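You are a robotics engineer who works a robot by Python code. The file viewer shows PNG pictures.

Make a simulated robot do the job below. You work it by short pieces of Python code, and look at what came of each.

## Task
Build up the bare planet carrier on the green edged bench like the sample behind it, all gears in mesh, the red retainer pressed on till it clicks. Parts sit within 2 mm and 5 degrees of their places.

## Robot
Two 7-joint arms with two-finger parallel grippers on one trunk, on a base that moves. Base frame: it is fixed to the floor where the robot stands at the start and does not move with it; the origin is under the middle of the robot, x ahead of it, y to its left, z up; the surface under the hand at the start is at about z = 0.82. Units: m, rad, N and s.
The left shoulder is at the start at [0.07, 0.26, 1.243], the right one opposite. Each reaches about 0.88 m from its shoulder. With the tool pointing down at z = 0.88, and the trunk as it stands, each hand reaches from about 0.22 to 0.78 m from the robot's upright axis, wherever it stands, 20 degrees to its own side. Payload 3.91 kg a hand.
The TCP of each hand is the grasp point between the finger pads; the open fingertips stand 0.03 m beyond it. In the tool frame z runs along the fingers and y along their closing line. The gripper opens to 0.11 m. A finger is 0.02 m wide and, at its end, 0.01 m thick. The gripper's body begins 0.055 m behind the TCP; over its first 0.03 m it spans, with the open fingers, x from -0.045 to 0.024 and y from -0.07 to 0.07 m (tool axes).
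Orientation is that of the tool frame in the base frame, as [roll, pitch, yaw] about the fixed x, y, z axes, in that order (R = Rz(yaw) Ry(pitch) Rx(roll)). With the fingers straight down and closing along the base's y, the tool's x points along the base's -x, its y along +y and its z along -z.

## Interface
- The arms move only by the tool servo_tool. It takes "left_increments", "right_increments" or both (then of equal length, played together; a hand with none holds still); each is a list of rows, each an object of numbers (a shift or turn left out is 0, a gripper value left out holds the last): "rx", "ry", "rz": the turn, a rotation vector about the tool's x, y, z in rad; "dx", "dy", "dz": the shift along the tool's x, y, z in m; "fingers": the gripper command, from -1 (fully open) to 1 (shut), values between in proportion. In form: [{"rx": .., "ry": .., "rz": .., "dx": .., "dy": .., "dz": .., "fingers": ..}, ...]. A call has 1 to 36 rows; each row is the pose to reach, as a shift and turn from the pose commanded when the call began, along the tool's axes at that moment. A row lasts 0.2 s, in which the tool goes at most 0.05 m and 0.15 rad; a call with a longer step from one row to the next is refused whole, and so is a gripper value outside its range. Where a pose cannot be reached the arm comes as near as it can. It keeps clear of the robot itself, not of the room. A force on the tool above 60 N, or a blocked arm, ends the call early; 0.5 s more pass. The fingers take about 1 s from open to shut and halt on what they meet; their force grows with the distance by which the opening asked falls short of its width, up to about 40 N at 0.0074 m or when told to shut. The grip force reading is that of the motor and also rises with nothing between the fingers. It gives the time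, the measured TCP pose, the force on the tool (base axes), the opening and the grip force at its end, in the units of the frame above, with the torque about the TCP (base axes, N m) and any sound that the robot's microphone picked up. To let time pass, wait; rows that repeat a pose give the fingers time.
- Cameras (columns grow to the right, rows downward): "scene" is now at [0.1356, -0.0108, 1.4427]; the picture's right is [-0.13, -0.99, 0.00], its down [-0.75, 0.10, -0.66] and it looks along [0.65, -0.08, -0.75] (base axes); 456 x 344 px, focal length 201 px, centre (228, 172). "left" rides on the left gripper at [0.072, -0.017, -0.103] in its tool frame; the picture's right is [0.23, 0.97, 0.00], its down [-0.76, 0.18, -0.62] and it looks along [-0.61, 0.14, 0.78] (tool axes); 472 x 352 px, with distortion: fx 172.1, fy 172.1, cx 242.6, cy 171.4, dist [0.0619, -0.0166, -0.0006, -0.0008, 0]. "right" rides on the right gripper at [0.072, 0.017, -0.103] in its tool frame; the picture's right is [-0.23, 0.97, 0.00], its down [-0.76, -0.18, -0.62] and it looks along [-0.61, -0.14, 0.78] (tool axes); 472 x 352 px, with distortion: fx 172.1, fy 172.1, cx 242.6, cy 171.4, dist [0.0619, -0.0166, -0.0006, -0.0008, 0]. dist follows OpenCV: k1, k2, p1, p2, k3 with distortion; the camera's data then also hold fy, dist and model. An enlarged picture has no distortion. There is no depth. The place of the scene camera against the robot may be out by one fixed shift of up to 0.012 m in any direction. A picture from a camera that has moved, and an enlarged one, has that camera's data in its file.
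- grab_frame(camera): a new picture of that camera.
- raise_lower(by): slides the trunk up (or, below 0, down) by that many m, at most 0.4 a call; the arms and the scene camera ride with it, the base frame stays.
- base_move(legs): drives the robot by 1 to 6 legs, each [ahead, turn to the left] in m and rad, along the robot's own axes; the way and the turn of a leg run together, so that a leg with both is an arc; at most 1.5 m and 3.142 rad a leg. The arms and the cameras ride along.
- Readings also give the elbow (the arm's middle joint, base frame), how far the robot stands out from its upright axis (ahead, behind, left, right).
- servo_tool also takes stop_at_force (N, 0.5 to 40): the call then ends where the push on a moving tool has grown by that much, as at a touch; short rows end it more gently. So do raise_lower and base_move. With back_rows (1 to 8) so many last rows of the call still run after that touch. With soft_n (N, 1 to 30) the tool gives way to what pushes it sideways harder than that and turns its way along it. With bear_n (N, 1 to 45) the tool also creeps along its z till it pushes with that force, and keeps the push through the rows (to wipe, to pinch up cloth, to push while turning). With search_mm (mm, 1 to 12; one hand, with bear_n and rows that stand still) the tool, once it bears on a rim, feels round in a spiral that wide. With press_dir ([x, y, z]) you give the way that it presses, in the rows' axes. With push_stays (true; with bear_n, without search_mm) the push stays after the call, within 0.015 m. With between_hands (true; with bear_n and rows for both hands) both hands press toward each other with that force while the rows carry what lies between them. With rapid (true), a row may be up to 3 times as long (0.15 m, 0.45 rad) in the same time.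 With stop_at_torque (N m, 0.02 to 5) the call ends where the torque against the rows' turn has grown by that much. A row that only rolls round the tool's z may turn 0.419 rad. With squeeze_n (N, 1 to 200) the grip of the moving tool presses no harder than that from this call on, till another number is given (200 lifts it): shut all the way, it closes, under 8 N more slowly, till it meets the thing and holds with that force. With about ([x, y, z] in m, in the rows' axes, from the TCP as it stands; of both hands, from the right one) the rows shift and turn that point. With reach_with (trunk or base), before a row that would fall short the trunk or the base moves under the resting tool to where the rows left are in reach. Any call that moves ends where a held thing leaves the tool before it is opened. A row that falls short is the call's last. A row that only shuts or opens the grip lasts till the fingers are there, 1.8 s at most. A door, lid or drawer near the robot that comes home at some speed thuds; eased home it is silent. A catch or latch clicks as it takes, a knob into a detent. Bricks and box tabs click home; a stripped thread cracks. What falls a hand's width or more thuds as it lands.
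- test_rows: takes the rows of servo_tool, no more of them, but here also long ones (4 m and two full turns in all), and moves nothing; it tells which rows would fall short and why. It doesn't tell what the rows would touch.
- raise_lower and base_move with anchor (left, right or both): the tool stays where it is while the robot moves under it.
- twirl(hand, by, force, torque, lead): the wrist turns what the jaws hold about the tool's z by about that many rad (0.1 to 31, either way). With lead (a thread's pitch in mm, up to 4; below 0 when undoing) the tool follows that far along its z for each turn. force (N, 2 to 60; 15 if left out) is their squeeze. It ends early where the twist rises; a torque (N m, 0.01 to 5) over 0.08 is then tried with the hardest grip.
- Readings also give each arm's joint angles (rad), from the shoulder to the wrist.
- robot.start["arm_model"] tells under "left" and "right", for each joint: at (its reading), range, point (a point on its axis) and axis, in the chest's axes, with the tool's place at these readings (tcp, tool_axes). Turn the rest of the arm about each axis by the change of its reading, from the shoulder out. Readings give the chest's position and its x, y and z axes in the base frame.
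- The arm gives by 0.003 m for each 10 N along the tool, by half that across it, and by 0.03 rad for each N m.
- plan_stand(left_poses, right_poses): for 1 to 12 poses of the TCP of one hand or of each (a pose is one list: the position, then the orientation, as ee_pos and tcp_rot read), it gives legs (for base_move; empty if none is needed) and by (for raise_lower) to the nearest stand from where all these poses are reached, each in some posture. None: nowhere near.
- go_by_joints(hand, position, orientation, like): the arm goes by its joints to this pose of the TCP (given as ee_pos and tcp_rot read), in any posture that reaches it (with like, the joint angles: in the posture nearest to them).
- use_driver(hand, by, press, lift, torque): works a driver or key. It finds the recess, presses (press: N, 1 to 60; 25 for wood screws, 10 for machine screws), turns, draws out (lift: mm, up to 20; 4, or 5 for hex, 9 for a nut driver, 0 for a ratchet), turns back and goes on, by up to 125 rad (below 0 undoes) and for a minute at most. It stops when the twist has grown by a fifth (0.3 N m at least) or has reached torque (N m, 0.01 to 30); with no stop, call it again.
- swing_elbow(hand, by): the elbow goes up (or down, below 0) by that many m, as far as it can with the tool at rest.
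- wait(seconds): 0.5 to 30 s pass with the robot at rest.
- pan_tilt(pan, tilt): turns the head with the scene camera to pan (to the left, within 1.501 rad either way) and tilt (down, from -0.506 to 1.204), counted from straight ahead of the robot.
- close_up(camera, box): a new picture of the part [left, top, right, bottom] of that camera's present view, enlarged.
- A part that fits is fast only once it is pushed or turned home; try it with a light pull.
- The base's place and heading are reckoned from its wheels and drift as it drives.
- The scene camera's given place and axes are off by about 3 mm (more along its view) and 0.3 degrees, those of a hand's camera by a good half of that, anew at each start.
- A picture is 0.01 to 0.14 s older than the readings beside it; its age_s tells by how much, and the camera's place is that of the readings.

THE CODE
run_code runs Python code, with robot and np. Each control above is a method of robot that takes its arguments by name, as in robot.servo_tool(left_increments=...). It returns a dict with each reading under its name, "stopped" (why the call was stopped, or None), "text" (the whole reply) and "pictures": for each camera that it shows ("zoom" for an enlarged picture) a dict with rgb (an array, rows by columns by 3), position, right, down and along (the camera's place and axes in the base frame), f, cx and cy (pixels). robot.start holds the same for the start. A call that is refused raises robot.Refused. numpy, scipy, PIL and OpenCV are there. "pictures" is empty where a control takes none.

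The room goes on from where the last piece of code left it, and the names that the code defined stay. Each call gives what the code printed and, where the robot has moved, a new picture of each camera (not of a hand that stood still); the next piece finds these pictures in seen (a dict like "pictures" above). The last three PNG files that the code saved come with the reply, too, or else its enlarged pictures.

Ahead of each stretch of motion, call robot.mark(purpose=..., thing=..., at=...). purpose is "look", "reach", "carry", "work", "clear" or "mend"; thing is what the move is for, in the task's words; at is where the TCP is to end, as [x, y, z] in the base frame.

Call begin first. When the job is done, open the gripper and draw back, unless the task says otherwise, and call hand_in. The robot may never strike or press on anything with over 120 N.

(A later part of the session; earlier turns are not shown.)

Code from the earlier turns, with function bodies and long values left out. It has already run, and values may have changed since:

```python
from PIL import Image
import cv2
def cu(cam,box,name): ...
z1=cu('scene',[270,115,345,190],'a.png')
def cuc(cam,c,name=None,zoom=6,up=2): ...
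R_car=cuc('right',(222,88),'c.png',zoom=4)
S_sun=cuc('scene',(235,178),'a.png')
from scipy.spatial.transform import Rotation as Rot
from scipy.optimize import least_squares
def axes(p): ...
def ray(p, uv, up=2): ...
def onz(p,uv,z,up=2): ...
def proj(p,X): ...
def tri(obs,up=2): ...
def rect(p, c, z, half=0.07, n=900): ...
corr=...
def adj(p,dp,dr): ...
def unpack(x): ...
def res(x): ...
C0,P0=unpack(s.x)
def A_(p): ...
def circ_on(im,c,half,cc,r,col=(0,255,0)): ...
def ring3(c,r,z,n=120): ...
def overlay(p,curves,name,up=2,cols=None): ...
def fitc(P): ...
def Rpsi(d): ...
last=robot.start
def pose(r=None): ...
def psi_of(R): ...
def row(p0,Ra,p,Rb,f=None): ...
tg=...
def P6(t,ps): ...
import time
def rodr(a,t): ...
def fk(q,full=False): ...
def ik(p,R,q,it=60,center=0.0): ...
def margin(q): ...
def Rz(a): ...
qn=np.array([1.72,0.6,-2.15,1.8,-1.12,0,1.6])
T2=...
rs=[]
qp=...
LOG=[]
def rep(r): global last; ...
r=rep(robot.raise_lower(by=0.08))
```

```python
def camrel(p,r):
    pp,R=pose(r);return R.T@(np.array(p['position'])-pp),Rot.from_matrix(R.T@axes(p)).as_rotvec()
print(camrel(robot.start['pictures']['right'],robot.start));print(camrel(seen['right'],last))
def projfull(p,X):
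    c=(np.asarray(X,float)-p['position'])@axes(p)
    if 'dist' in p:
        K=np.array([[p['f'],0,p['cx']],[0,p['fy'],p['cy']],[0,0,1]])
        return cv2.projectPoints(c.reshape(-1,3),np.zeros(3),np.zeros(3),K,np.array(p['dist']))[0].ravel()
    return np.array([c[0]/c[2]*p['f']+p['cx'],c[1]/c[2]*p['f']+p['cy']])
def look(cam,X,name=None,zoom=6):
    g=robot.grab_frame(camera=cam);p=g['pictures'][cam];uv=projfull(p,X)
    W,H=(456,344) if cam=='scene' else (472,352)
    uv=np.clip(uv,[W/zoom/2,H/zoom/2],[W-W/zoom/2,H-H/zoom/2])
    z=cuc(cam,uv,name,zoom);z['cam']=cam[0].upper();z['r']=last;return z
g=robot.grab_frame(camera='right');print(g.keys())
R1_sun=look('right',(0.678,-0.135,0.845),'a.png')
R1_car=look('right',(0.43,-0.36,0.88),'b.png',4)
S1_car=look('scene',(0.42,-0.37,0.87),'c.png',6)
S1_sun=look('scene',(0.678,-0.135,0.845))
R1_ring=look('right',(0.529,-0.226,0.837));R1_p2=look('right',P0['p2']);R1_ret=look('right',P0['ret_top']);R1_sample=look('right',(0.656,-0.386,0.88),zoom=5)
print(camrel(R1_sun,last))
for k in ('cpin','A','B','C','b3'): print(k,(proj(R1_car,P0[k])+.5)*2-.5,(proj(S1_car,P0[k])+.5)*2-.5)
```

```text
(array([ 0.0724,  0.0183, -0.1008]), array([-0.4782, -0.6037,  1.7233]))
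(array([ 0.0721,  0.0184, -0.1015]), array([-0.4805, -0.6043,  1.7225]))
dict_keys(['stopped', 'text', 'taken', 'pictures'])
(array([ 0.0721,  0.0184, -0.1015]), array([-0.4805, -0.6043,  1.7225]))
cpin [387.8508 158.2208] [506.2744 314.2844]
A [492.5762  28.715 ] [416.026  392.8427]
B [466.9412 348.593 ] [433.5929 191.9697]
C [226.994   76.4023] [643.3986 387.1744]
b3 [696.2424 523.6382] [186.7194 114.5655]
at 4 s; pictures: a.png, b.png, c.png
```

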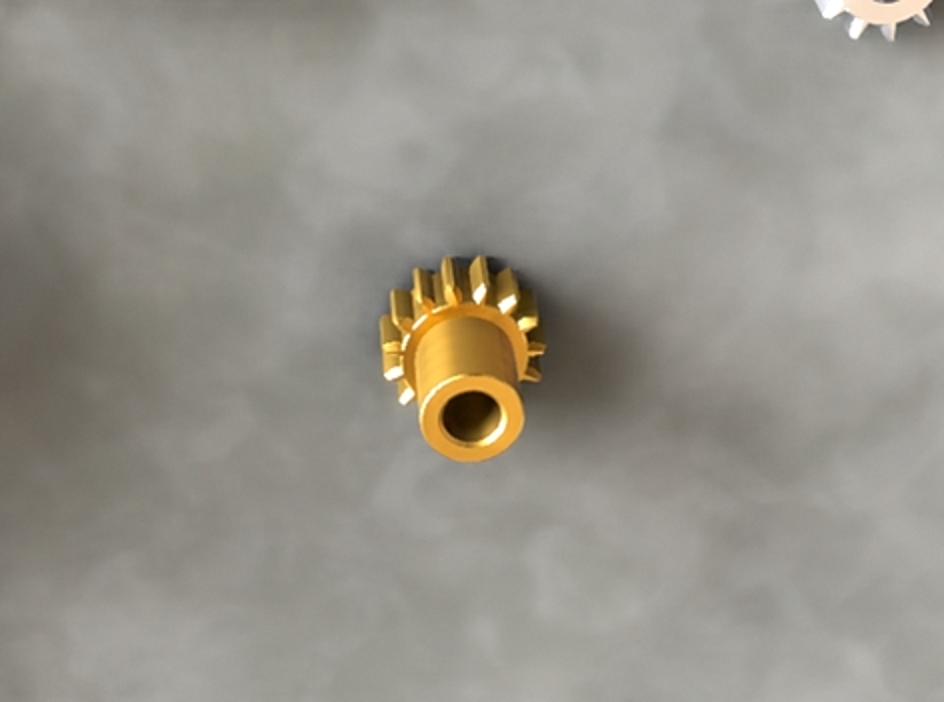

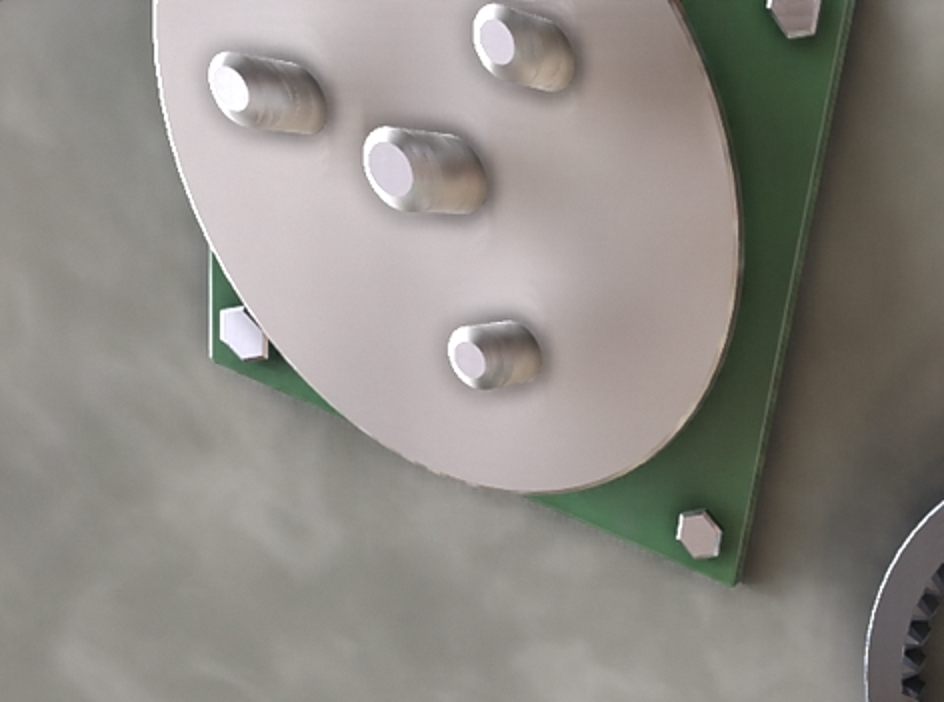

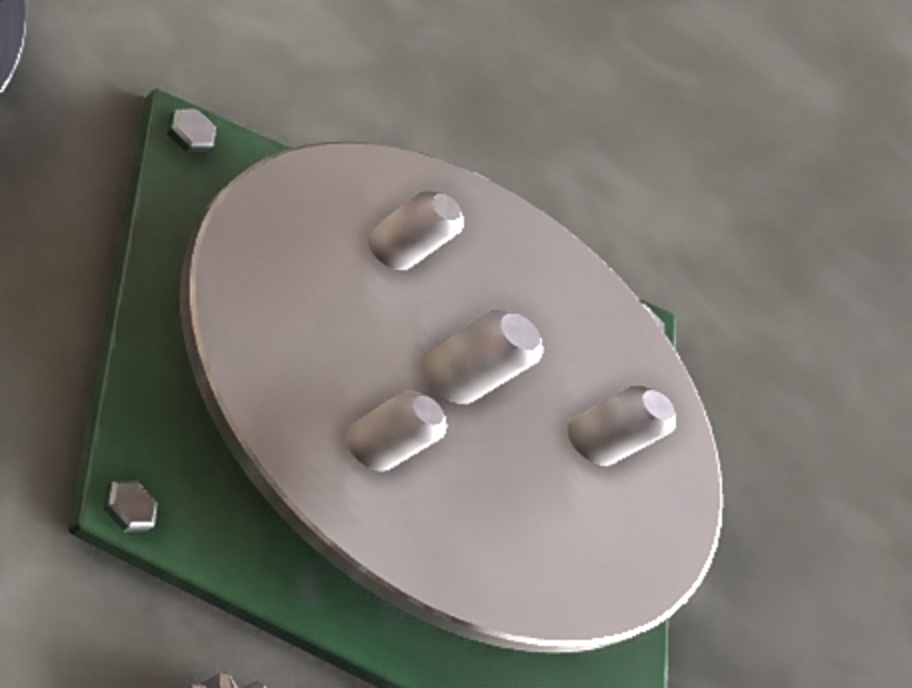

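```python
print(onz(R1_sun,(472,417),0.867),tri([(R1_sun,(472,417)),(A_(S_sun),(536,167))]))
for k,u in dict(cpin=(391,169),A=(497,41),B=(469,357),C=(231,87),b3=(698,534)).items(): print(k,onz(R1_car,u,P0[k][2]),P0[k])
sun=onz(R1_sun,(472,417),0.867)
def gearlines(c,N,ph,r0,r1,z0,z1=None,zb=None):
    out=[]
    for k in range(N):
        a=np.radians(ph+360*k/N);u=np.array([np.cos(a),np.sin(a)])
        L=[[*(c[:2]+r0*u),z0],[*(c[:2]+r1*u),z0 if z1 is None else z1]]
        if zb is not None:L.append([*(c[:2]+r1*u),zb])
        out.append(np.array(L))
    return out
for u in [(450,257),(481,256),(512,268),(418,268),(393,290),(381,316)]:
    d=onz(R1_sun,u,0.8215)-sun;a=np.degrees(np.arctan2(d[1],d[0]));print(np.hypot(*d[:2]),a,a%24)
Image.fromarray(rect(R1_sun,sun,0.836,0.03,700)).save('a.png')
def chest(r=None):
    r=r or last;return np.array(r['chest position']),np.array(r['chest axes']).T
def ikw(p,ps,qs=None):
    c,M=chest();qq=qn.copy() if qs is None else qs.copy()
    q,e=ik(M.T@(np.array(p)-c),M.T@Rpsi(ps),qq,center=0.3);return q,e
for ps in (47,60,71):
    q,e=ikw([sun[0],sun[1],0.96],ps);print(q,e,margin(q),chest()[1]@fk(q,True)[2][3]+chest()[0])
# sign board top corners
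print([onz(A_(z1),u,z,1) for z in (0.98,1.0) for u in [(160,35),(347,55)]], onz(A_(z1),(121,177),0.826,1))
```

```text
[ 0.684  -0.1355  0.867 ] (array([ 0.6857, -0.1358,  0.8618]), [np.float64(0.0017), np.float64(0.0017)])
cpin [ 0.4213 -0.3692  0.8943] [ 0.4195 -0.3694  0.8943]
A [ 0.399  -0.3438  0.8893] [ 0.3971 -0.3442  0.8893]
B [ 0.4541 -0.3628  0.8893] [ 0.4525 -0.3629  0.8893]
C [ 0.4102 -0.4012  0.8893] [ 0.4085 -0.4015  0.8893]
b3 [ 0.4964 -0.3325  0.8313] [ 0.4938 -0.3327  0.8313]
0.01878502227905872 -165.03430751090633 2.9656924890936693
0.019198319350941066 171.37565167721718 3.375651677217178
0.019626937799786904 145.57714212296347 1.5771421229634655
0.019168187813961502 -139.1521636308954 4.847836369104613
0.019814306403988034 -113.27349145793231 6.726508542067691
0.020523495028560164 -90.38457353389482 5.615426466105177
[ 1.6255  0.5022 -2.1305  1.2167 -1.0796  0.2228  1.8077] 1.8011788274345017e-05 0.38648255773532103 [ 0.5211 -0.2786  1.3255]
[ 1.6256  0.5022 -2.1307  1.2168 -1.0794  0.2229  1.5809] 1.804020348499257e-05 0.38664267174532396 [ 0.5211 -0.2786  1.3255]
[ 1.6256  0.5022 -2.1307  1.2168 -1.0794  0.2229  1.389 ] 1.8045896466653072e-05 0.38667614635995995 [ 0.5211 -0.2786  1.3255]
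Traceback (most recent call last):
  File "code18", line 24, in <module>
    print([onz(A_(z1),u,z,1) for z in (0.98,1.0) for u in [(160,35),(347,55)]], onz(A_(z1),(121,177),0.826,1))
               ~~^^^^
  File "code9", line 2, in A_
    def A_(p): return adj(p,*C0[p['cam']])
                                ~^^^^^^^
KeyError: 'cam'
at 4 s; pictures: a.png
```

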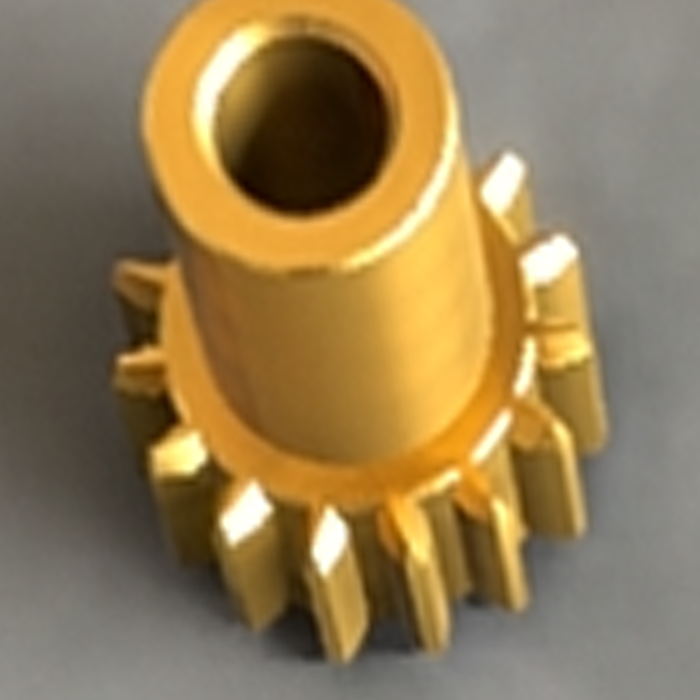

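```python
z1['cam']='S'
print([onz(A_(z1),u,z,1) for z in (0.98,1.0) for u in [(160,35),(347,55)]], onz(A_(z1),(121,177),0.826,1))
qa=np.array(last['right_joint angles']);qb,e=ikw([0.683,-0.1355,0.96],60)
c,M=chest()
for s_ in np.linspace(0,1,11):
    p,R,Jp,_=fk(qa+(qb-qa)*s_,True);print((M@p+c).round(3),(M@R[:,2]).round(2),(M@Jp[3]+c).round(2))
```

```text
[array([ 0.7615, -0.344 ,  0.98  ]), array([ 0.7152, -0.4875,  0.98  ]), array([ 0.7343, -0.3295,  1.    ]), array([ 0.69  , -0.4667,  1.    ])] [ 0.7512 -0.3402  0.826 ]
[ 0.491 -0.194  1.19 ] [-0.  0. -1.] [ 0.38 -0.38  1.58]
[ 0.531 -0.284  1.207] [ 0.1   0.09 -0.99] [ 0.33 -0.46  1.56]
[ 0.543 -0.363  1.189] [ 0.17  0.19 -0.97] [ 0.29 -0.53  1.51]
[ 0.541 -0.409  1.138] [ 0.19  0.3  -0.93] [ 0.27 -0.57  1.44]
[ 0.539 -0.412  1.067] [ 0.16  0.41 -0.9 ] [ 0.27 -0.58  1.36]
[ 0.542 -0.373  0.996] [ 0.09  0.51 -0.86] [ 0.3  -0.57  1.29]
[ 0.549 -0.308  0.94 ] [-0.02  0.55 -0.83] [ 0.34 -0.54  1.24]
[ 0.561 -0.238  0.907] [-0.13  0.53 -0.84] [ 0.4  -0.49  1.22]
[ 0.582 -0.181  0.896] [-0.19  0.41 -0.89] [ 0.46 -0.42  1.23]
[ 0.621 -0.147  0.91 ] [-0.16  0.23 -0.96] [ 0.5  -0.35  1.26]
[ 0.683 -0.136  0.96 ] [ 0.  0. -1.] [ 0.52 -0.28  1.33]
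at 4 s; pictures: none, as the robot has not moved
```

```python
for tgt in ([0.683,-0.1355,1.0],[0.683,-0.1355,1.03],[0.66,-0.1355,1.06]):
    qb,e=ikw(tgt,60);print(tgt,qb,e)
    print(np.array([M@fk(qa+(qb-qa)*s_)[0]+c for s_ in np.linspace(0,1,11)]).T.round(3))
```

```text
[0.683, -0.1355, 1.0] [ 1.7215  0.5141 -2.1631  1.2848 -1.1038  0.2669  1.6189] 1.758048756741618e-05
[[ 0.491  0.528  0.538  0.536  0.535  0.54   0.55   0.563  0.584  0.623  0.683]
 [-0.194 -0.284 -0.362 -0.404 -0.403 -0.361 -0.294 -0.225 -0.17  -0.141 -0.136]
 [ 1.19   1.208  1.192  1.143  1.075  1.01   0.96   0.933  0.927  0.946  1.   ]]
[0.683, -0.1355, 1.03] [ 1.7915  0.5162 -2.1869  1.3187 -1.1221  0.3077  1.6369] 1.750718093781703e-05
[[ 0.491  0.527  0.535  0.533  0.533  0.539  0.55   0.564  0.586  0.624  0.683]
 [-0.194 -0.285 -0.361 -0.401 -0.397 -0.352 -0.285 -0.215 -0.163 -0.136 -0.136]
 [ 1.19   1.21   1.194  1.146  1.081  1.019  0.974  0.951  0.949  0.972  1.03 ]]
[0.66, -0.1355, 1.06] [ 1.8823  0.5529 -2.2022  1.4726 -1.1325  0.3066  1.7275] 1.604949052734177e-05
[[ 0.491  0.522  0.528  0.524  0.524  0.531  0.541  0.554  0.573  0.607  0.66 ]
 [-0.194 -0.284 -0.356 -0.391 -0.383 -0.336 -0.268 -0.201 -0.151 -0.13  -0.136]
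 [ 1.19   1.21   1.197  1.152  1.093  1.038  1.     0.983  0.983  1.005  1.06 ]]
at 4 s; pictures: none, as the robot has not moved
```

```python
tgt=[0.675,-0.1355,1.04]
qb,e=ikw(tgt,60)
robot.mark(purpose='reach',thing='sun gear',at=[0.683,-0.1355,0.875])
r=rep(robot.go_by_joints(hand='right',position=tgt,orientation=P6(tgt,60)[3:],like=[float(v) for v in qb]))
print(r['text'])
R2_sun=look('right',(0.683,-0.135,0.845),'a.png')
print(camrel(R2_sun,last))
```

```text
t 8.8 stop None p [ 0.6756 -0.135   1.0413] psi 60.19 tilt [ 0.002  -0.0005] F [-0.1, -0.5, 0.2] M [-0.01, 0.05, 0.01] w 0.1098 g 0.0
time_s: 8.8
left_ee_pos: [0.2765, 0.5407, 1.1634]
left_tcp_rot: [3.141, -0.001, -2.84]
left_contact_force: [-0.1, -0.2, 0.1]
left_moment: [0.0, 0.0, 0.02]
left_grip_width: 0.1098
left_grasp_force: 0.0
left_joint angles: [-0.623, 2.197, 0.557, 2.084, -1.176, 0.349, 2.512]
left_elbow: [0.055, 0.6003, 1.4972]
right_ee_pos: [0.6756, -0.135, 1.0413]
right_tcp_rot: [3.141, 0.002, -2.091]
right_contact_force: [-0.1, -0.5, 0.2]
right_moment: [-0.01, 0.05, 0.01]
right_grip_width: 0.1098
right_grasp_force: 0.0
right_joint angles: [1.803, 0.541, -2.149, 1.36, -1.157, 0.286, 1.646]
right_elbow: [0.5127, -0.2944, 1.3842]
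trunk travel left (down, up): [-0.833, 0.107]
robot x, y, heading: [-0.0033, -0.0007, 0.298]
stands out: [0.661, 0.284, 0.641, 0.516]
chest position: [0.0006, -0.0008, 1.323]
chest axes: [[0.9552, 0.2959, -0.0002], [-0.2959, 0.9552, -0.0001], [0.0001, 0.0001, 1.0]]
head pan, tilt: [-0.127, 0.85]
(array([ 0.0718,  0.0179, -0.1007]), array([-0.4784, -0.6046,  1.724 ]))
at 9 s; pictures: scene, right, a.png
```

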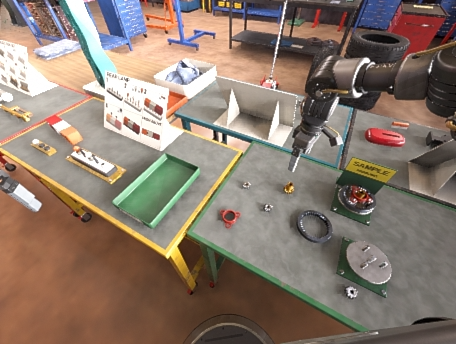

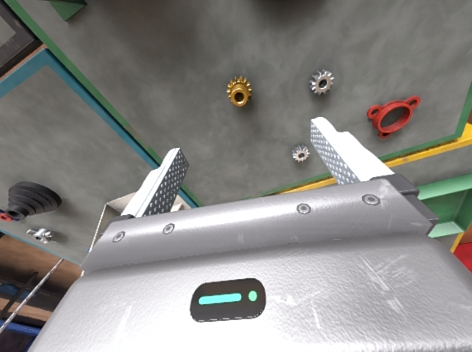

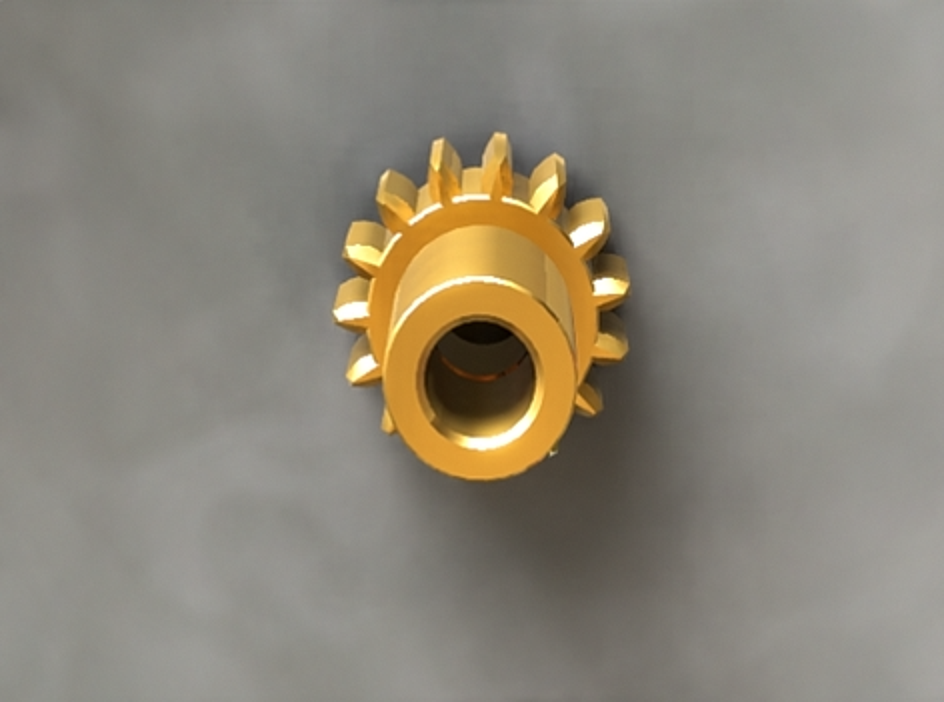

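```python
u=(480,378)
print(onz(R2_sun,u,0.867),tri([(R1_sun,(472,417)),(R2_sun,u)]))
tips=[(441,146),(501,141),(384,186),(344,246),(334,313),(348,379),(386,430),(598,411),(627,353),(630,288),(607,224),(560,168)]
Pt=np.array([onz(R2_sun,t,0.834) for t in tips]);cc,rr,sd=fitc(Pt);print(cc,rr,sd,np.degrees(np.arctan2(Pt[:,1]-cc[1],Pt[:,0]-cc[0]))%24)
R2_p2=look('right',P0['p2']+[0.002,0,0]);R2_p3=look('right',P0['p3']+[0.002,0,0]);R2_ret=look('right',P0['ret_top'],zoom=5)
R2_fl=cuc('right',(168,170),'b.png');R2_fr=cuc('right',(330,138),'c.png')
Image.fromarray(np.hstack([rect(R2_p2,(0.579,-0.054),0.837,0.025,500),rect(R2_p3,(0.674,0.042),0.837,0.025,500)])).save('a.png')
```

```text
[ 0.6805 -0.1355  0.867 ] (array([ 0.6789, -0.1369,  0.8751]), [np.float64(0.0002), np.float64(0.0002)])
[ 0.681  -0.1353] 0.020953276129056987 0.00032748058470196946 [1.2097 3.7211 2.2731 4.6443 5.2169 5.8323 5.5164 2.1046 2.205  1.7826 2.4134 4.6652]
at 9 s; pictures: b.png, c.png, a.png
```

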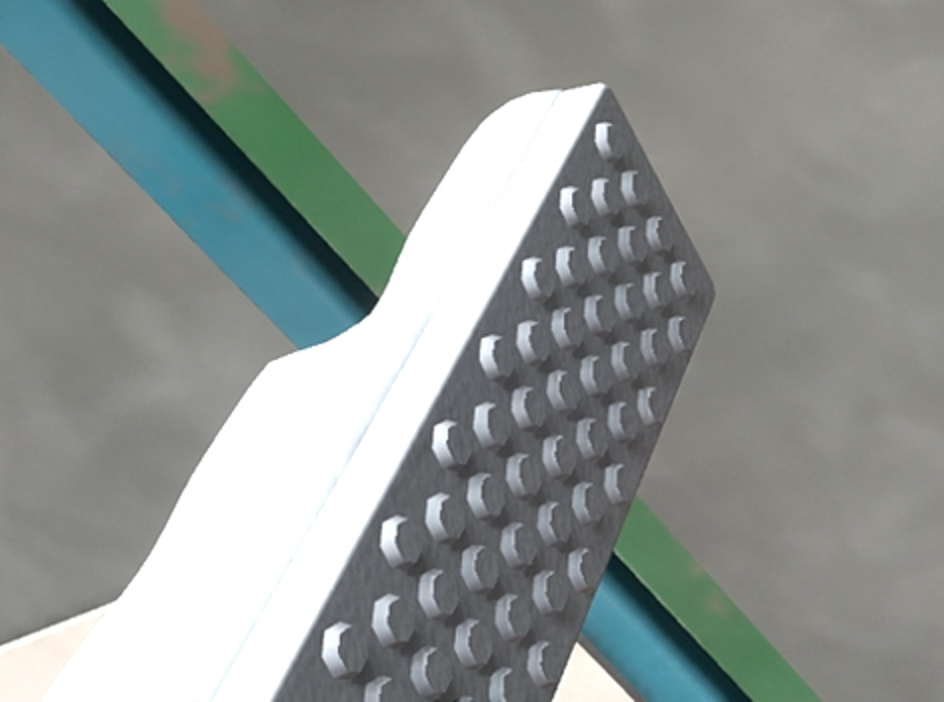

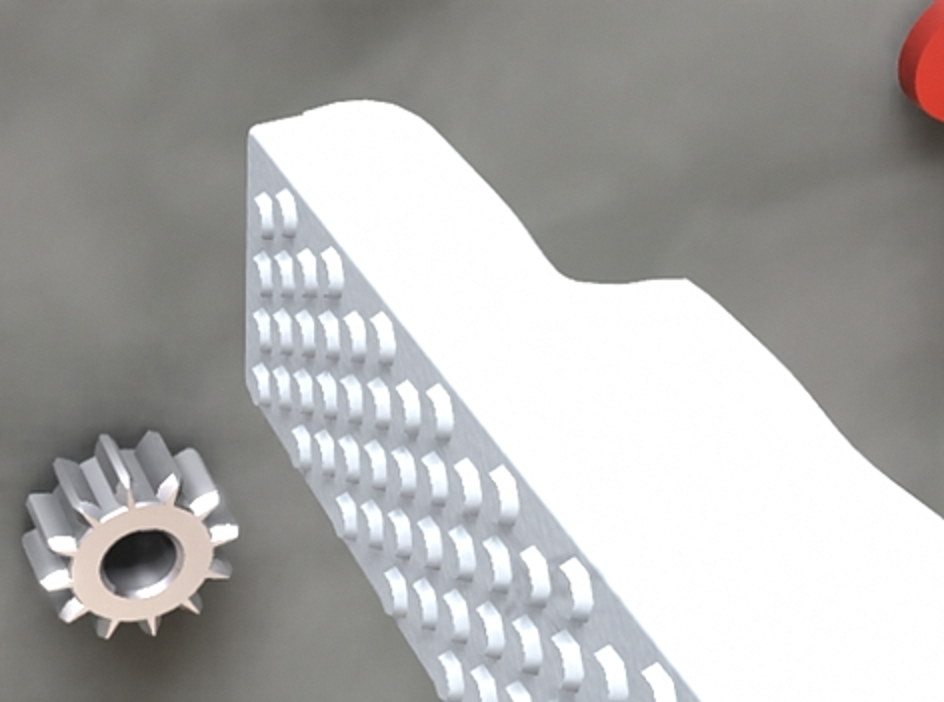

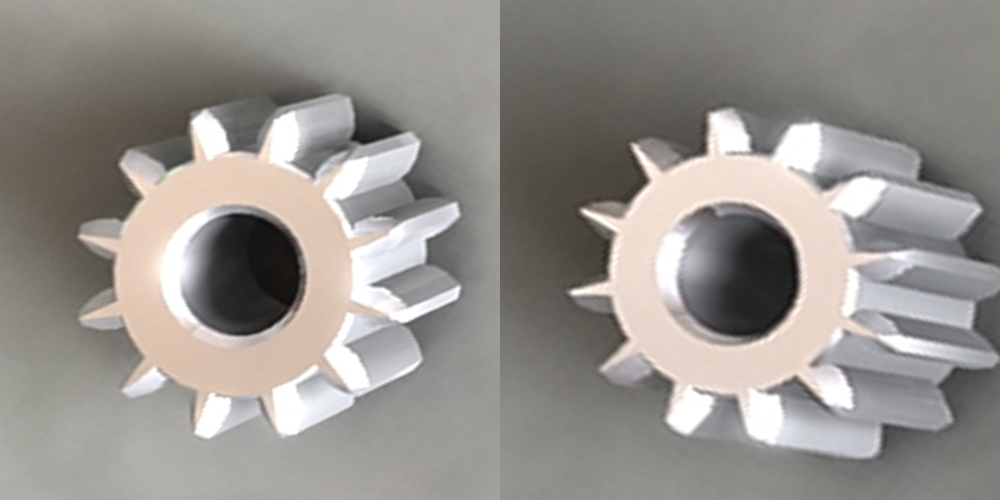

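```python
CT=np.array([0.0721,0.0182,-0.1010]);CR=Rot.from_rotvec([-0.4790,-0.6042,1.7233]).as_matrix()
def intool(p,dp=np.zeros(3),dr=np.zeros(3)):
    q=dict(p);M=Rot.from_rotvec(dr).as_matrix()@CR;q['position']=CT+dp;q['right'],q['down'],q['along']=M.T;return q
fing=[(R2_fl,(606,84),(1,-1)),(R2_fl,(715,290),(-1,-1)),(R2_fr,(250,131),(1,1)),(R2_fr,(247,385),(-1,1))]
for p,u,sg in fing: print(sg,onz(intool(p),u,0.03))
print(CR.T)
def grid(ims,n=2): return np.vstack([np.hstack(ims[i:i+n]) for i in range(0,len(ims),n)])
def up2(p): return cv2.resize(p['rgb'],None,fx=2,fy=2,interpolation=cv2.INTER_CUBIC)
Image.fromarray(up2(R1_p2)).save('a.png');Image.fromarray(up2(R1_ret)).save('b.png');Image.fromarray(up2(R2_ret)).save('c.png')
```

```text
(1, -1) [ 0.0081 -0.0528  0.03  ]
(-1, -1) [-0.0109 -0.0528  0.03  ]
(1, 1) [0.0081 0.0578 0.03  ]
(-1, 1) [-0.0108  0.0578  0.03  ]
[[-0.2274  0.9738  0.0003]
 [-0.7608 -0.1775 -0.6243]
 [-0.6079 -0.1422  0.7812]]
at 9 s; pictures: a.png, b.png, c.png
```

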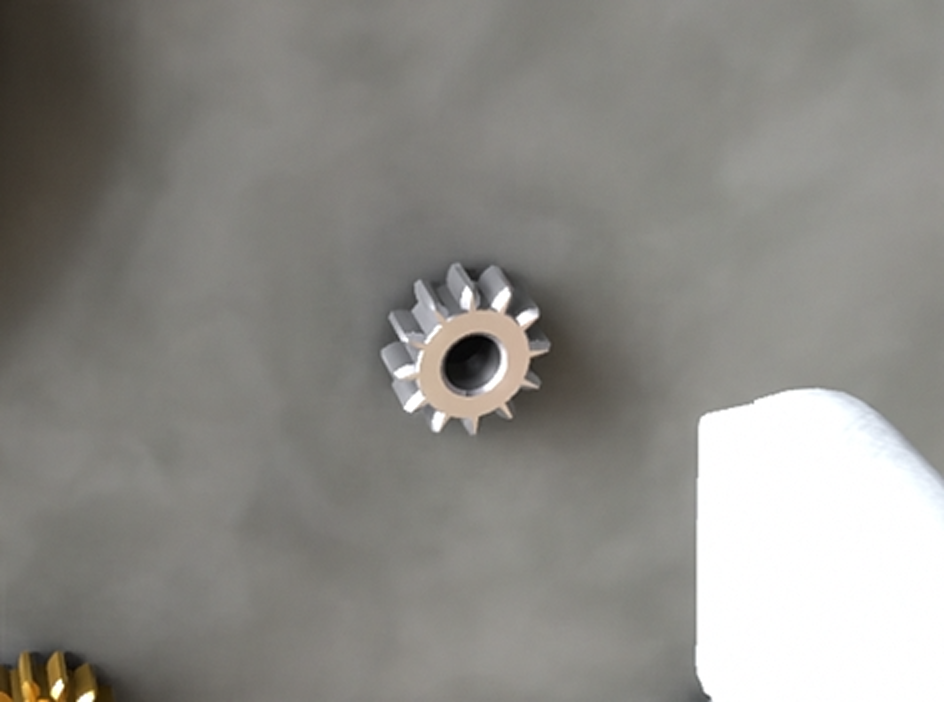

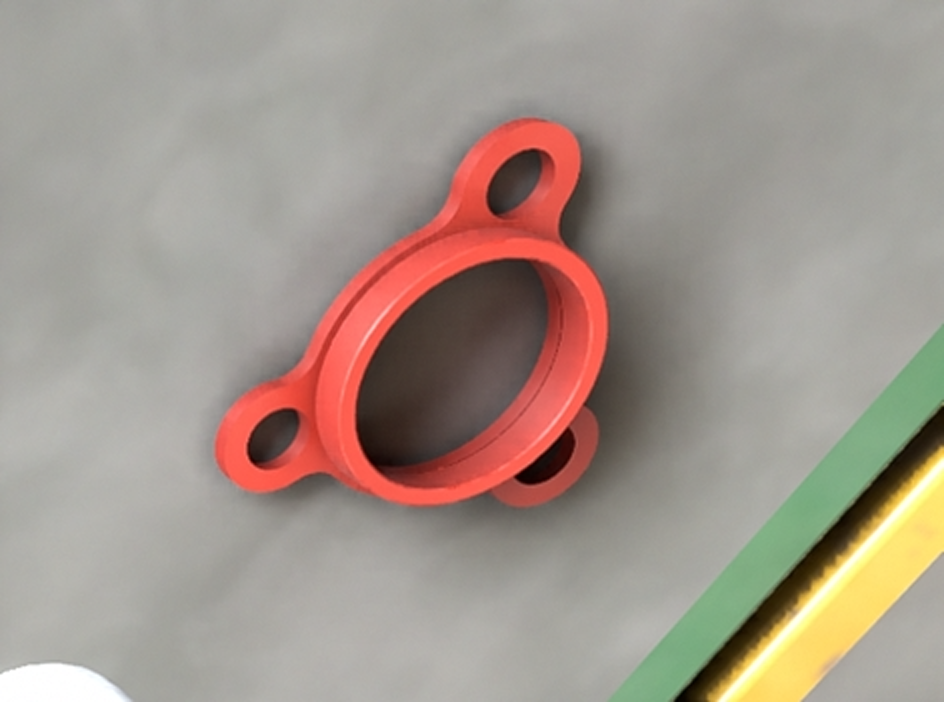

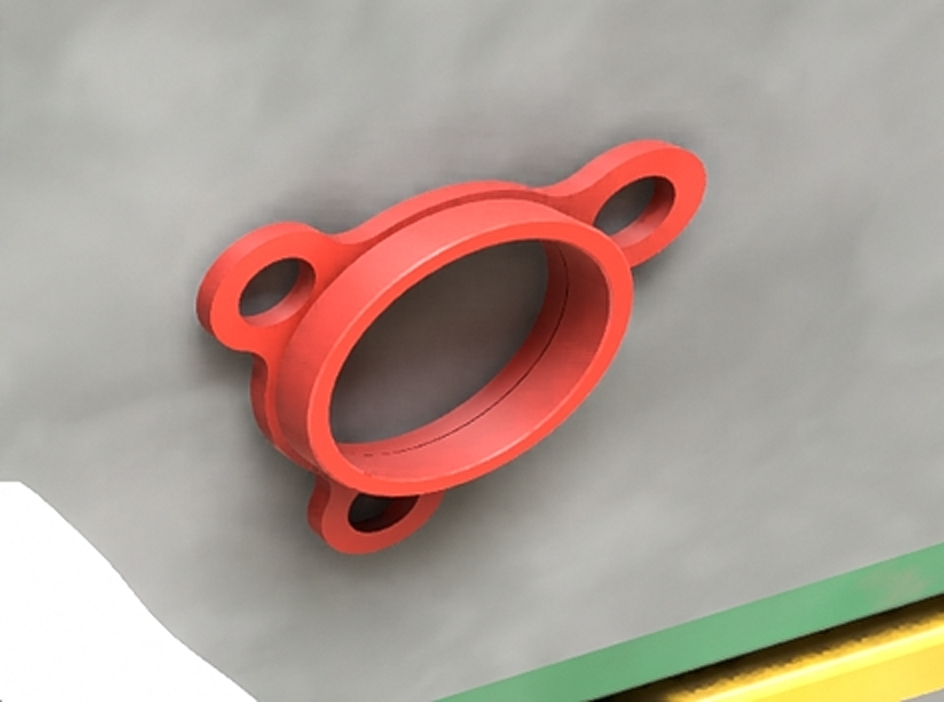

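```python
OBS=[]
def add(k,p,uv,view,s=0.7): OBS.append((k,p,(np.array(uv,float)+.5)/2-.5,view,s))
for k in corr:
    for p,uv in corr[k]: add(k,p,uv,p['cam']+'0',3 if k=='ret_top' else 0.7)
for k,u in dict(cpin=(391,169),A=(497,41),B=(469,357),C=(231,87),b3=(698,534),b4=(239,333)).items(): add(k,R1_car,u,'R1')
add('b4',R_car,(267,564),'R0')
for k,u in dict(cpin=(520,331),A=(428,410),B=(446,207),C=(658,405),b3=(195,127),b1=(135,504)).items(): add(k,S1_car,u,'S1')
add('sun',R1_sun,(472,417),'R1');add('sun',R2_sun,(480,378),'R2');add('sun',S_sun,(536,167),'S0')
add('p2',R1_p2,(474,364),'R1');add('p3',R2_fr,(142,562),'R2')
def unrect(p,c,z,half,n,ji):
    s=2*half/n;X=np.array([c[0]-(ji[1]-(n-1)/2)*s,c[1]-(ji[0]-(n-1)/2)*s,z]);return (proj(p,X)+.5)*2-.5
add('p2',R2_p2,unrect(R2_p2,(0.579,-0.054),0.837,0.025,500,(234,274)),'R2')
add('ret_e1',R1_ret,(520,183),'R1');add('ret_e2',R1_ret,(279,438),'R1')
add('ret_e1',R2_ret,(633,212),'R2',1.2);add('ret_e2',R2_ret,(277,291),'R2')
def viewcam(p,view,par):
    q=dict(p);M=axes(p);pos=np.array(p['position'],float);c=view[0]
    dp,dr=par[c][:3],par[c][3:]
    if c=='R':
        Rt=M@CR.T;pos=pos+Rt@dp;M=Rt@Rot.from_rotvec(dr).as_matrix()@CR
    else:
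        pos=pos+M@dp;M=M@Rot.from_rotvec(dr).as_matrix()
    if view in par and len(view)>1:
        pos=pos+par[view][:3];M=Rot.from_rotvec(par[view][3:]).as_matrix()@M
    if view[1:]=='0':
        B=Rz(par['base'][2]);pos=B@pos+[par['base'][0],par['base'][1],0];M=B@M
    q['position']=pos;q['right'],q['down'],q['along']=M.T;return q
PAR={};PT={}
SAMEZ=[['A','B','C','sA','sC'],['b1','b2','b3','b4','sb1','sb2'],['p1','p2','p3'],['ret_e1','ret_e2','ret_e3']]
def ba(verbose=True):
    global PAR,PT
    ks=sorted({o[0] for o in OBS});vs=sorted({o[3] for o in OBS});names=['R','S','L']+vs
    def un(x):
        par={n:x[6*i:6*i+6] for i,n in enumerate(names)};j=6*len(names);par['base']=x[j:j+3];par['f']=x[j+3:j+6]
        return par,dict(zip(ks,x[j+6:].reshape(-1,3)))
    first={}
    for o in OBS:first.setdefault(o[3],o[1])
    def f(x):
        par,P=un(x);r=[]
        cams={}
        for v in vs:
            q=viewcam(first[v],v,par);cams[v]=(q['position'],np.array([q['right'],q['down'],q['along']]))
        for k,p,uv,v,s in OBS:
            c=cams[v][1]@(P[k]-cams[v][0]);r+=[(c[0]/c[2]*p['f']+p['cx']-.5-uv[0])/s,(c[1]/c[2]*p['f']+p['cy']-.5-uv[1])/s]
        for p,u,sg in fing:
            X=np.array([sg[0]*(0.0097+par['f'][0]),sg[1]*(0.0555+par['f'][1]),0.03+par['f'][2]])
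            r+=list((proj(intool(p,par['R'][:3],par['R'][3:]),X)-((np.array(u)+.5)/2-.5))/1.5)
        r+=list(par['f']/[0.0005,0.0006,0.001])
        r+=list(par['S']/([0.007]*3+[0.005]*3))
        for c in 'RL':r+=list(par[c]/([0.002]*3+[0.003]*3))
        for v in vs:r+=list(par[v]/([0.0003]*3+[0.0007]*3))
        r+=list(par['base']/[0.005,0.005,0.01])
        for g in SAMEZ:
            zs=np.array([P[k][2] for k in g]);r+=list((zs-zs.mean())/0.0002)
        for k in 'ABC':r.append((np.linalg.norm((P[k]-P['cpin'])[:2])-0.03375)/0.0001)
        return np.array(r)
    x0=np.r_[np.concatenate([PAR.get(n,np.zeros(6)) for n in names]),PAR.get('base',np.zeros(3)),PAR.get('f',np.zeros(3)),
        np.concatenate([PT[k] if k in PT else tri([(o[1],o[2]) for o in OBS if o[0]==k],1)[0] for k in ks])]
    s=least_squares(f,x0,x_scale=0.001,max_nfev=8);PAR,PT=un(s.x)
    if verbose:
        print('cost',s.cost,'max',np.abs(s.fun).max());print({k:(v*1000).round(1) for k,v in PAR.items()});print(PT)
t0=time.time();ba();print(time.time()-t0)
def K(p,view=None): return viewcam(p,view or p['cam'],PAR)
```

```text
cost 20.644203124877368 max 1.8049724693847307
{'R': array([ 1.4, -2.9, -0.7, -2.8,  2.4, -1. ]), 'S': array([ 2.7, -1.8,  4.5,  0.6, -0.8,  0.3]), 'L': array([-0.4,  1.1,  1. , -1.1,  0.2, -0.8]), 'L0': array([ 0. , -0. , -0. , -0. , -0.1,  0. ]), 'R0': array([-0.1, -0.1,  0.5,  0.2, -0.5,  0. ]), 'R1': array([-0.2, -0. , -0.5, -0.1,  0.9,  0.3]), 'R2': array([ 0.2,  0.1, -0.1,  0. , -0.4, -0.3]), 'S0': array([ 0.1,  0.1, -0. ,  0.3, -0.2,  0.3]), 'S1': array([-0.1, -0.1,  0. , -0.4,  0.1, -0.3]), 'base': array([ 0.8,  0.4, -1.3]), 'f': array([-0.2,  0. ,  0.1])}
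{'A': array([ 0.3969, -0.3461,  0.89  ]), 'B': array([ 0.4522, -0.3648,  0.89  ]), 'C': array([ 0.4082, -0.4033,  0.89  ]), 'b1': array([ 0.3819, -0.2967,  0.8317]), 'b2': array([ 0.3439, -0.4085,  0.8317]), 'b3': array([ 0.4937, -0.3345,  0.8317]), 'b4': array([ 0.4559, -0.4469,  0.8318]), 'cpin': array([ 0.4192, -0.3714,  0.8949]), 'p1': array([ 0.3258, -0.313 ,  0.8374]), 'p2': array([ 0.5774, -0.0551,  0.8374]), 'p3': array([0.6723, 0.0409, 0.8375]), 'ret_e1': array([0.479 , 0.0865, 0.8248]), 'ret_e2': array([0.53  , 0.0582, 0.8248]), 'ret_e3': array([0.5292, 0.1168, 0.8248]), 'ret_top': array([0.5115, 0.087 , 0.8358]), 'sA': array([ 0.6328, -0.3625,  0.8899]), 'sC': array([ 0.644 , -0.4204,  0.8899]), 'sb1': array([ 0.6182, -0.3136,  0.8317]), 'sb2': array([ 0.5803, -0.4251,  0.8317]), 'ssun': array([ 0.656 , -0.3883,  0.9069]), 'sun': array([ 0.6821, -0.1378,  0.8651])}
0.3617260456085205
at 9 s; pictures: none, as the robot has not moved
```

```python
from scipy.ndimage import gaussian_filter1d
CMD=[np.array(tgt,float),Rpsi(60)]
def fw(w): return float(np.clip(1-2*w/0.11,-1,1))
FING=-1.0
def cur():
    p=robot.grab_frame(camera='right')['pictures']['right'];R=axes(p)@CR.T
    return np.array(p['position'])-R@CT,R
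def mkrows(wps,v=0.04,w=0.13,blend=0.02,f=None,frange=(0,0.7),minrows=3):
    # wps: list of (pos,psi or R); corners rounded, eased in and out
    p0,Ra=CMD;Q=[np.r_[p0,0,0,0]];k=v/w
    for p,R in wps:
        R=Rpsi(R) if np.isscalar(R) else R
        Q.append(np.r_[p,k*Rot.from_matrix(R@Ra.T).as_rotvec()])
    Q=np.array(Q);D=[Q[0]]
    for i in range(1,len(Q)-1):
        a,b=Q[i-1]-Q[i],Q[i+1]-Q[i];la,lb=np.linalg.norm(a),np.linalg.norm(b)
        bl=blend[i-1] if not np.isscalar(blend) else blend
        A=Q[i]+a/la*min(bl,la*(0.9 if i==1 else .5));B=Q[i]+b/lb*min(bl,lb*(0.9 if i==len(Q)-2 else .5))
        D+=[(1-t)**2*A+2*t*(1-t)*Q[i]+t*t*B for t in np.linspace(0,1,15)]
    D=np.array(D+[Q[-1]]);s=np.r_[0,np.cumsum(np.linalg.norm(np.diff(D,axis=0),axis=1))]
    n=minrows
    while True:
        sp=np.minimum(np.minimum(np.arange(1,n+1),np.arange(n,0,-1)),3.0);sp=sp/sp.sum()*s[-1]
        if sp.max()<=v:break
        n+=1
    ss=np.cumsum(sp);rows=[]
    for i,x in enumerate(ss):
        q=np.array([np.interp(x,s,D[:,j]) for j in range(6)]);R=Rot.from_rotvec(q[3:]/k).as_matrix()@Ra
        ff=None if f is None else FING+(f-FING)*float(np.clip(((i+1)/n-frange[0])/(frange[1]-frange[0]),0,1))
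        rows.append(row(p0,Ra,q[:3],R,ff))
    return rows,[q[:3],R]
def go(wps,test=False,opts={},hold=0,**kw):
    global CMD,FING
    rows,end=mkrows(wps,**kw);rows+=[dict(rows[-1])]*hold
    t=robot.test_rows(right_increments=rows)['text']
    if test or 'every row' not in t: print(len(rows),t);return None
    r=rep(robot.servo_tool(right_increments=rows,**opts))
    if kw.get('f') is not None:FING=kw['f']
    CMD=end;c=cur()
    print(len(rows),'rows; cam-tcp',c[0],'err mm',((c[0]-CMD[0])*1000).round(1),'rot',Rot.from_matrix(c[1]@CMD[1].T).as_rotvec())
    extra=[l for l in r['text'].split('\n') if not l.startswith(('left_','right_','time','trunk','robot x','stands','chest axes','head'))];print(extra)
    if r['stopped']:CMD=[c[0],c[1]]
    return r
def grip(f,**opts):
    global FING
    FING=f;return rep(robot.servo_tool(right_increments=[{'fingers':f}],**opts))
q=K(R2_sun,'R2');sun=onz(q,(480,378),0.867);print(sun)
Pt=np.array([onz(q,t,0.834) for t in tips]);print(fitc(Pt))
r=go([([sun[0],sun[1],0.915],63.8)],f=fw(0.045),v=0.03)
R3_sun=look('right',(sun[0],sun[1],0.85),'a.png')
```

```text
[ 0.6817 -0.1382  0.867 ]
(array([ 0.6821, -0.1379]), np.float64(0.020976509211582547), np.float64(0.0003246323243539171))
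t 10.5 stop None p [ 0.6809 -0.1375  0.9151] psi 64.03 tilt [0.0012 0.0001] F [0.0, -0.1, 0.7] M [-0.02, -0.01, 0.02] w 0.0449 g 0.3
7 rows; cam-tcp [ 0.6839 -0.1381  0.9158] err mm [2.2 0.1 0.8] rot [0.0011 0.0015 0.0037]
["right joints allow a turn about the tool's z of: [1.745, -4.712]", 'chest position: [0.0006, -0.001, 1.323]']
at 10 s; pictures: scene, right, a.png
```

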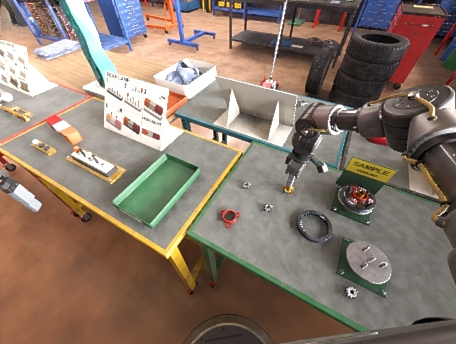

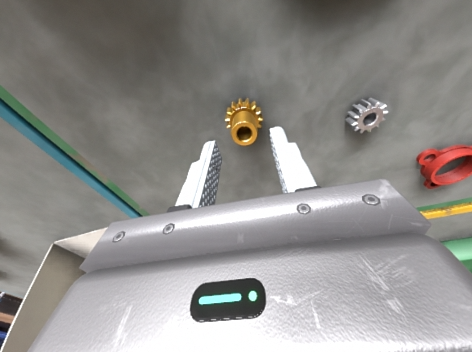

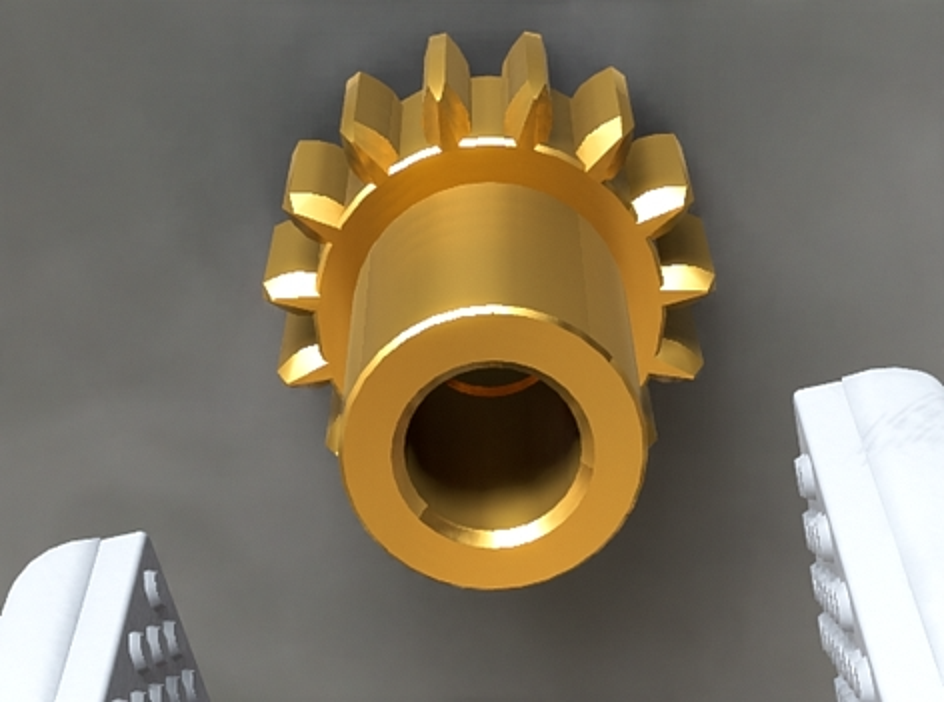

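```python
print(camrel(R3_sun,last),camrel(seen['right'],last))
def KT(p): return intool(p,PAR['R'][:3],PAR['R'][3:])
edge=[(340,450),(494,590),(646,452),(490,305),(385,548),(602,548)]
print(fitc([onz(K(R3_sun),u,0.867) for u in edge]))
print(fitc([onz(KT(R3_sun),u,0.9155-0.867) for u in edge]))
ridge=[(446,148),(522,148),(378,181),(592,178),(331,236),(643,228),(314,299),(665,296),(330,368),(650,365)]
Pt=np.array([onz(K(R3_sun),t,0.837) for t in ridge]);cc,rr,sd=fitc(Pt);print(cc,rr,sd,np.degrees(np.arctan2(Pt[:,1]-cc[1],Pt[:,0]-cc[0]))%24)
c,M=chest();print(M@fk(np.array(last['right_joint angles']))[0]+c)
R3_p2=look('right',PT['p2'],'a.png');print((proj(K(R3_p2),PT['p2'])+.5)*2-.5)
```

```text
(array([ 0.0712,  0.0152, -0.1018]), array([-0.4791, -0.6028,  1.7242])) (array([ 0.0712,  0.0152, -0.1018]), array([-0.4791, -0.6028,  1.7242]))
(array([ 0.6831, -0.1385]), np.float64(0.01223440542668619), np.float64(7.727498519210261e-05))
(array([0.0009, 0.0004]), np.float64(0.012210972308056208), np.float64(7.623151722303364e-05))
[ 0.6839 -0.1376] 0.01578344491259056 0.00020279573605167924 [4.8344 4.5955 4.9922 3.7628 4.6296 4.1383 2.5468 4.0934 3.2097 3.7687]
[ 0.6816 -0.1395  0.9148]
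[497.3139 361.4989]
at 10 s; pictures: a.png
```

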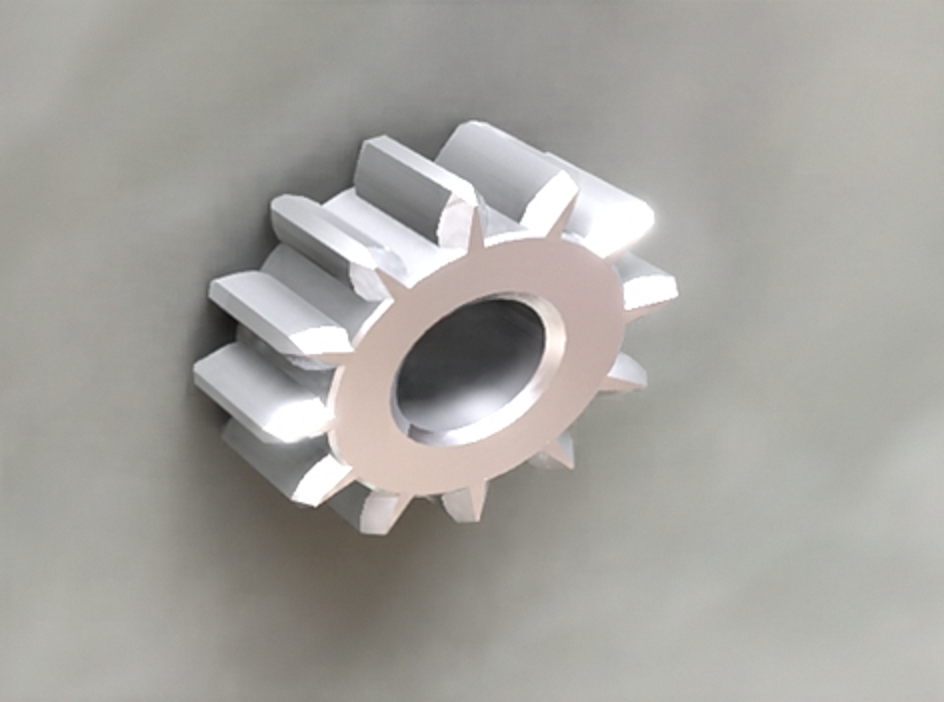

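```python
r=go([([sun[0]+0.0003,sun[1]+0.0002,0.877],63.8)],v=0.02)
r=grip(1.0)
R4_sun=look('right',(sun[0],sun[1],0.85),'a.png',4.5)
```

```text
t 11.4 stop None p [ 0.6803 -0.1372  0.8771] psi 64.03 tilt [-0.0002  0.0019] F [0.5, -0.2, 0.2] M [0.0, 0.0, 0.01] w 0.0449 g 0.0
3 rows; cam-tcp [ 0.6815 -0.1387  0.8776] err mm [-0.5 -0.7  0.6] rot [-0.0013  0.0044  0.0043]
["right joints allow a turn about the tool's z of: [1.92, -4.712]", 'chest position: [0.0009, -0.0007, 1.323]']
t 12.3 stop None p [ 0.6804 -0.137   0.8769] psi 64.03 tilt [0.0016 0.001 ] F [0.0, -0.3, 0.4] M [0.03, 0.01, -0.01] w 0.0243 g 40.3
at 12 s; pictures: scene, right, a.png
```

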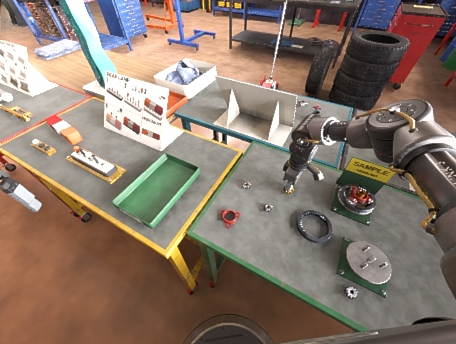

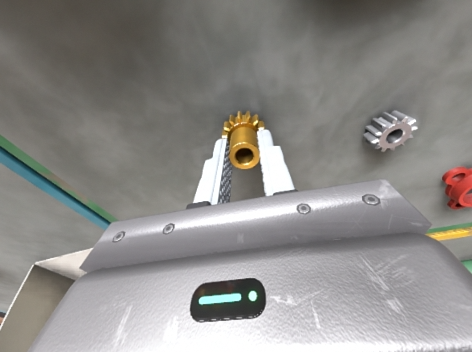

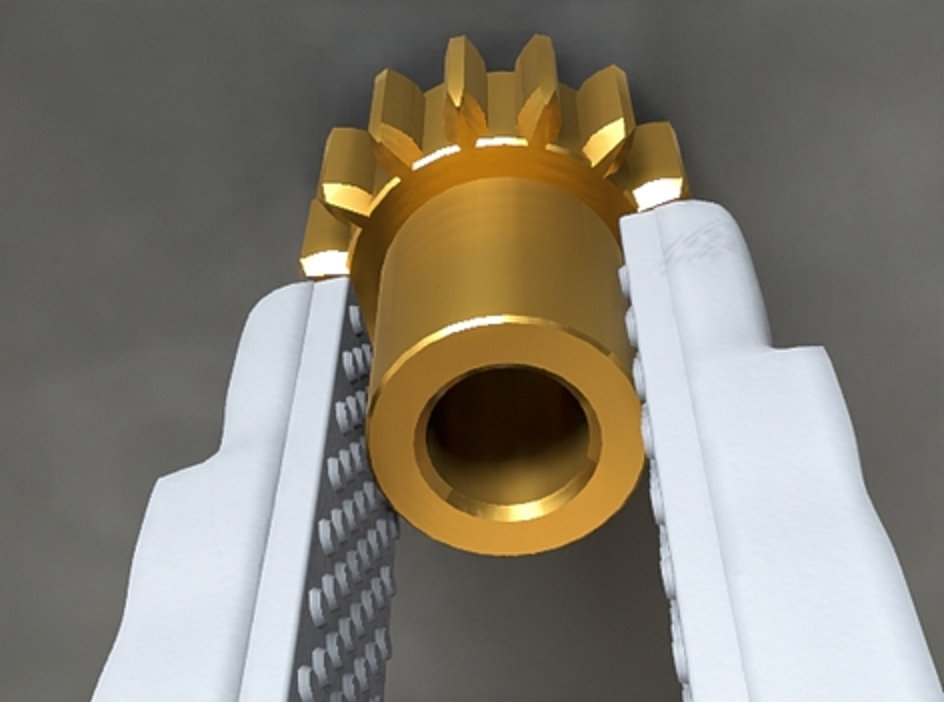

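```python
edge=[(368,430),(508,556),(645,436),(503,315)]
for z in (0.009,0.010,0.011):print(fitc([onz(KT(R4_sun),u,z) for u in edge]))
cp=PT['cpin'].copy()
robot.mark(purpose='carry',thing='sun gear',at=[cp[0],cp[1],0.917])
r=go([([CMD[0][0],CMD[0][1],0.96],63.8),([cp[0],cp[1],0.99],71.1),([cp[0],cp[1],0.962],71.1)],blend=[0.07,0.05])
R5_sun=look('right',(cp[0],cp[1],0.93),'a.png',4.5)
R5_car=look('right',(cp[0],cp[1],0.885),'b.png',3)
S5_car=look('scene',(cp[0],cp[1],0.89),'c.png',6)
```

```text
(array([0.0018, 0.0003]), np.float64(0.01198174802370738), np.float64(0.00021787659982497966))
(array([0.0011, 0.0001]), np.float64(0.01208997273762702), np.float64(0.0002198445624827802))
(array([0.0005, 0.    ]), np.float64(0.012198197451546669), np.float64(0.00022181252514058455))
t 13.6 stop stopped in row 5 (right hand): the held thing left the tool; the commanded pose is now the measured one p [ 0.6282 -0.1863  0.9658] psi 65.12 tilt [ 0.0021 -0.0049] F [-0.9, -0.1, 0.7] M [0.01, -0.05, -0.04] w 0.0 g 31.7
13 rows; cam-tcp [ 0.6305 -0.1869  0.9664] err mm [211.4 184.5   4.4] rot [-0.0001 -0.0026 -0.1045]
["right joints allow a turn about the tool's z of: [1.571, -4.712]", 'chest position: [-0.0002, -0.0014, 1.324]', 'stopped in row 5 (right hand): the held thing left the tool; the commanded pose is now the measured one']
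at 14 s; pictures: scene, right, a.png, b.png, c.png
```

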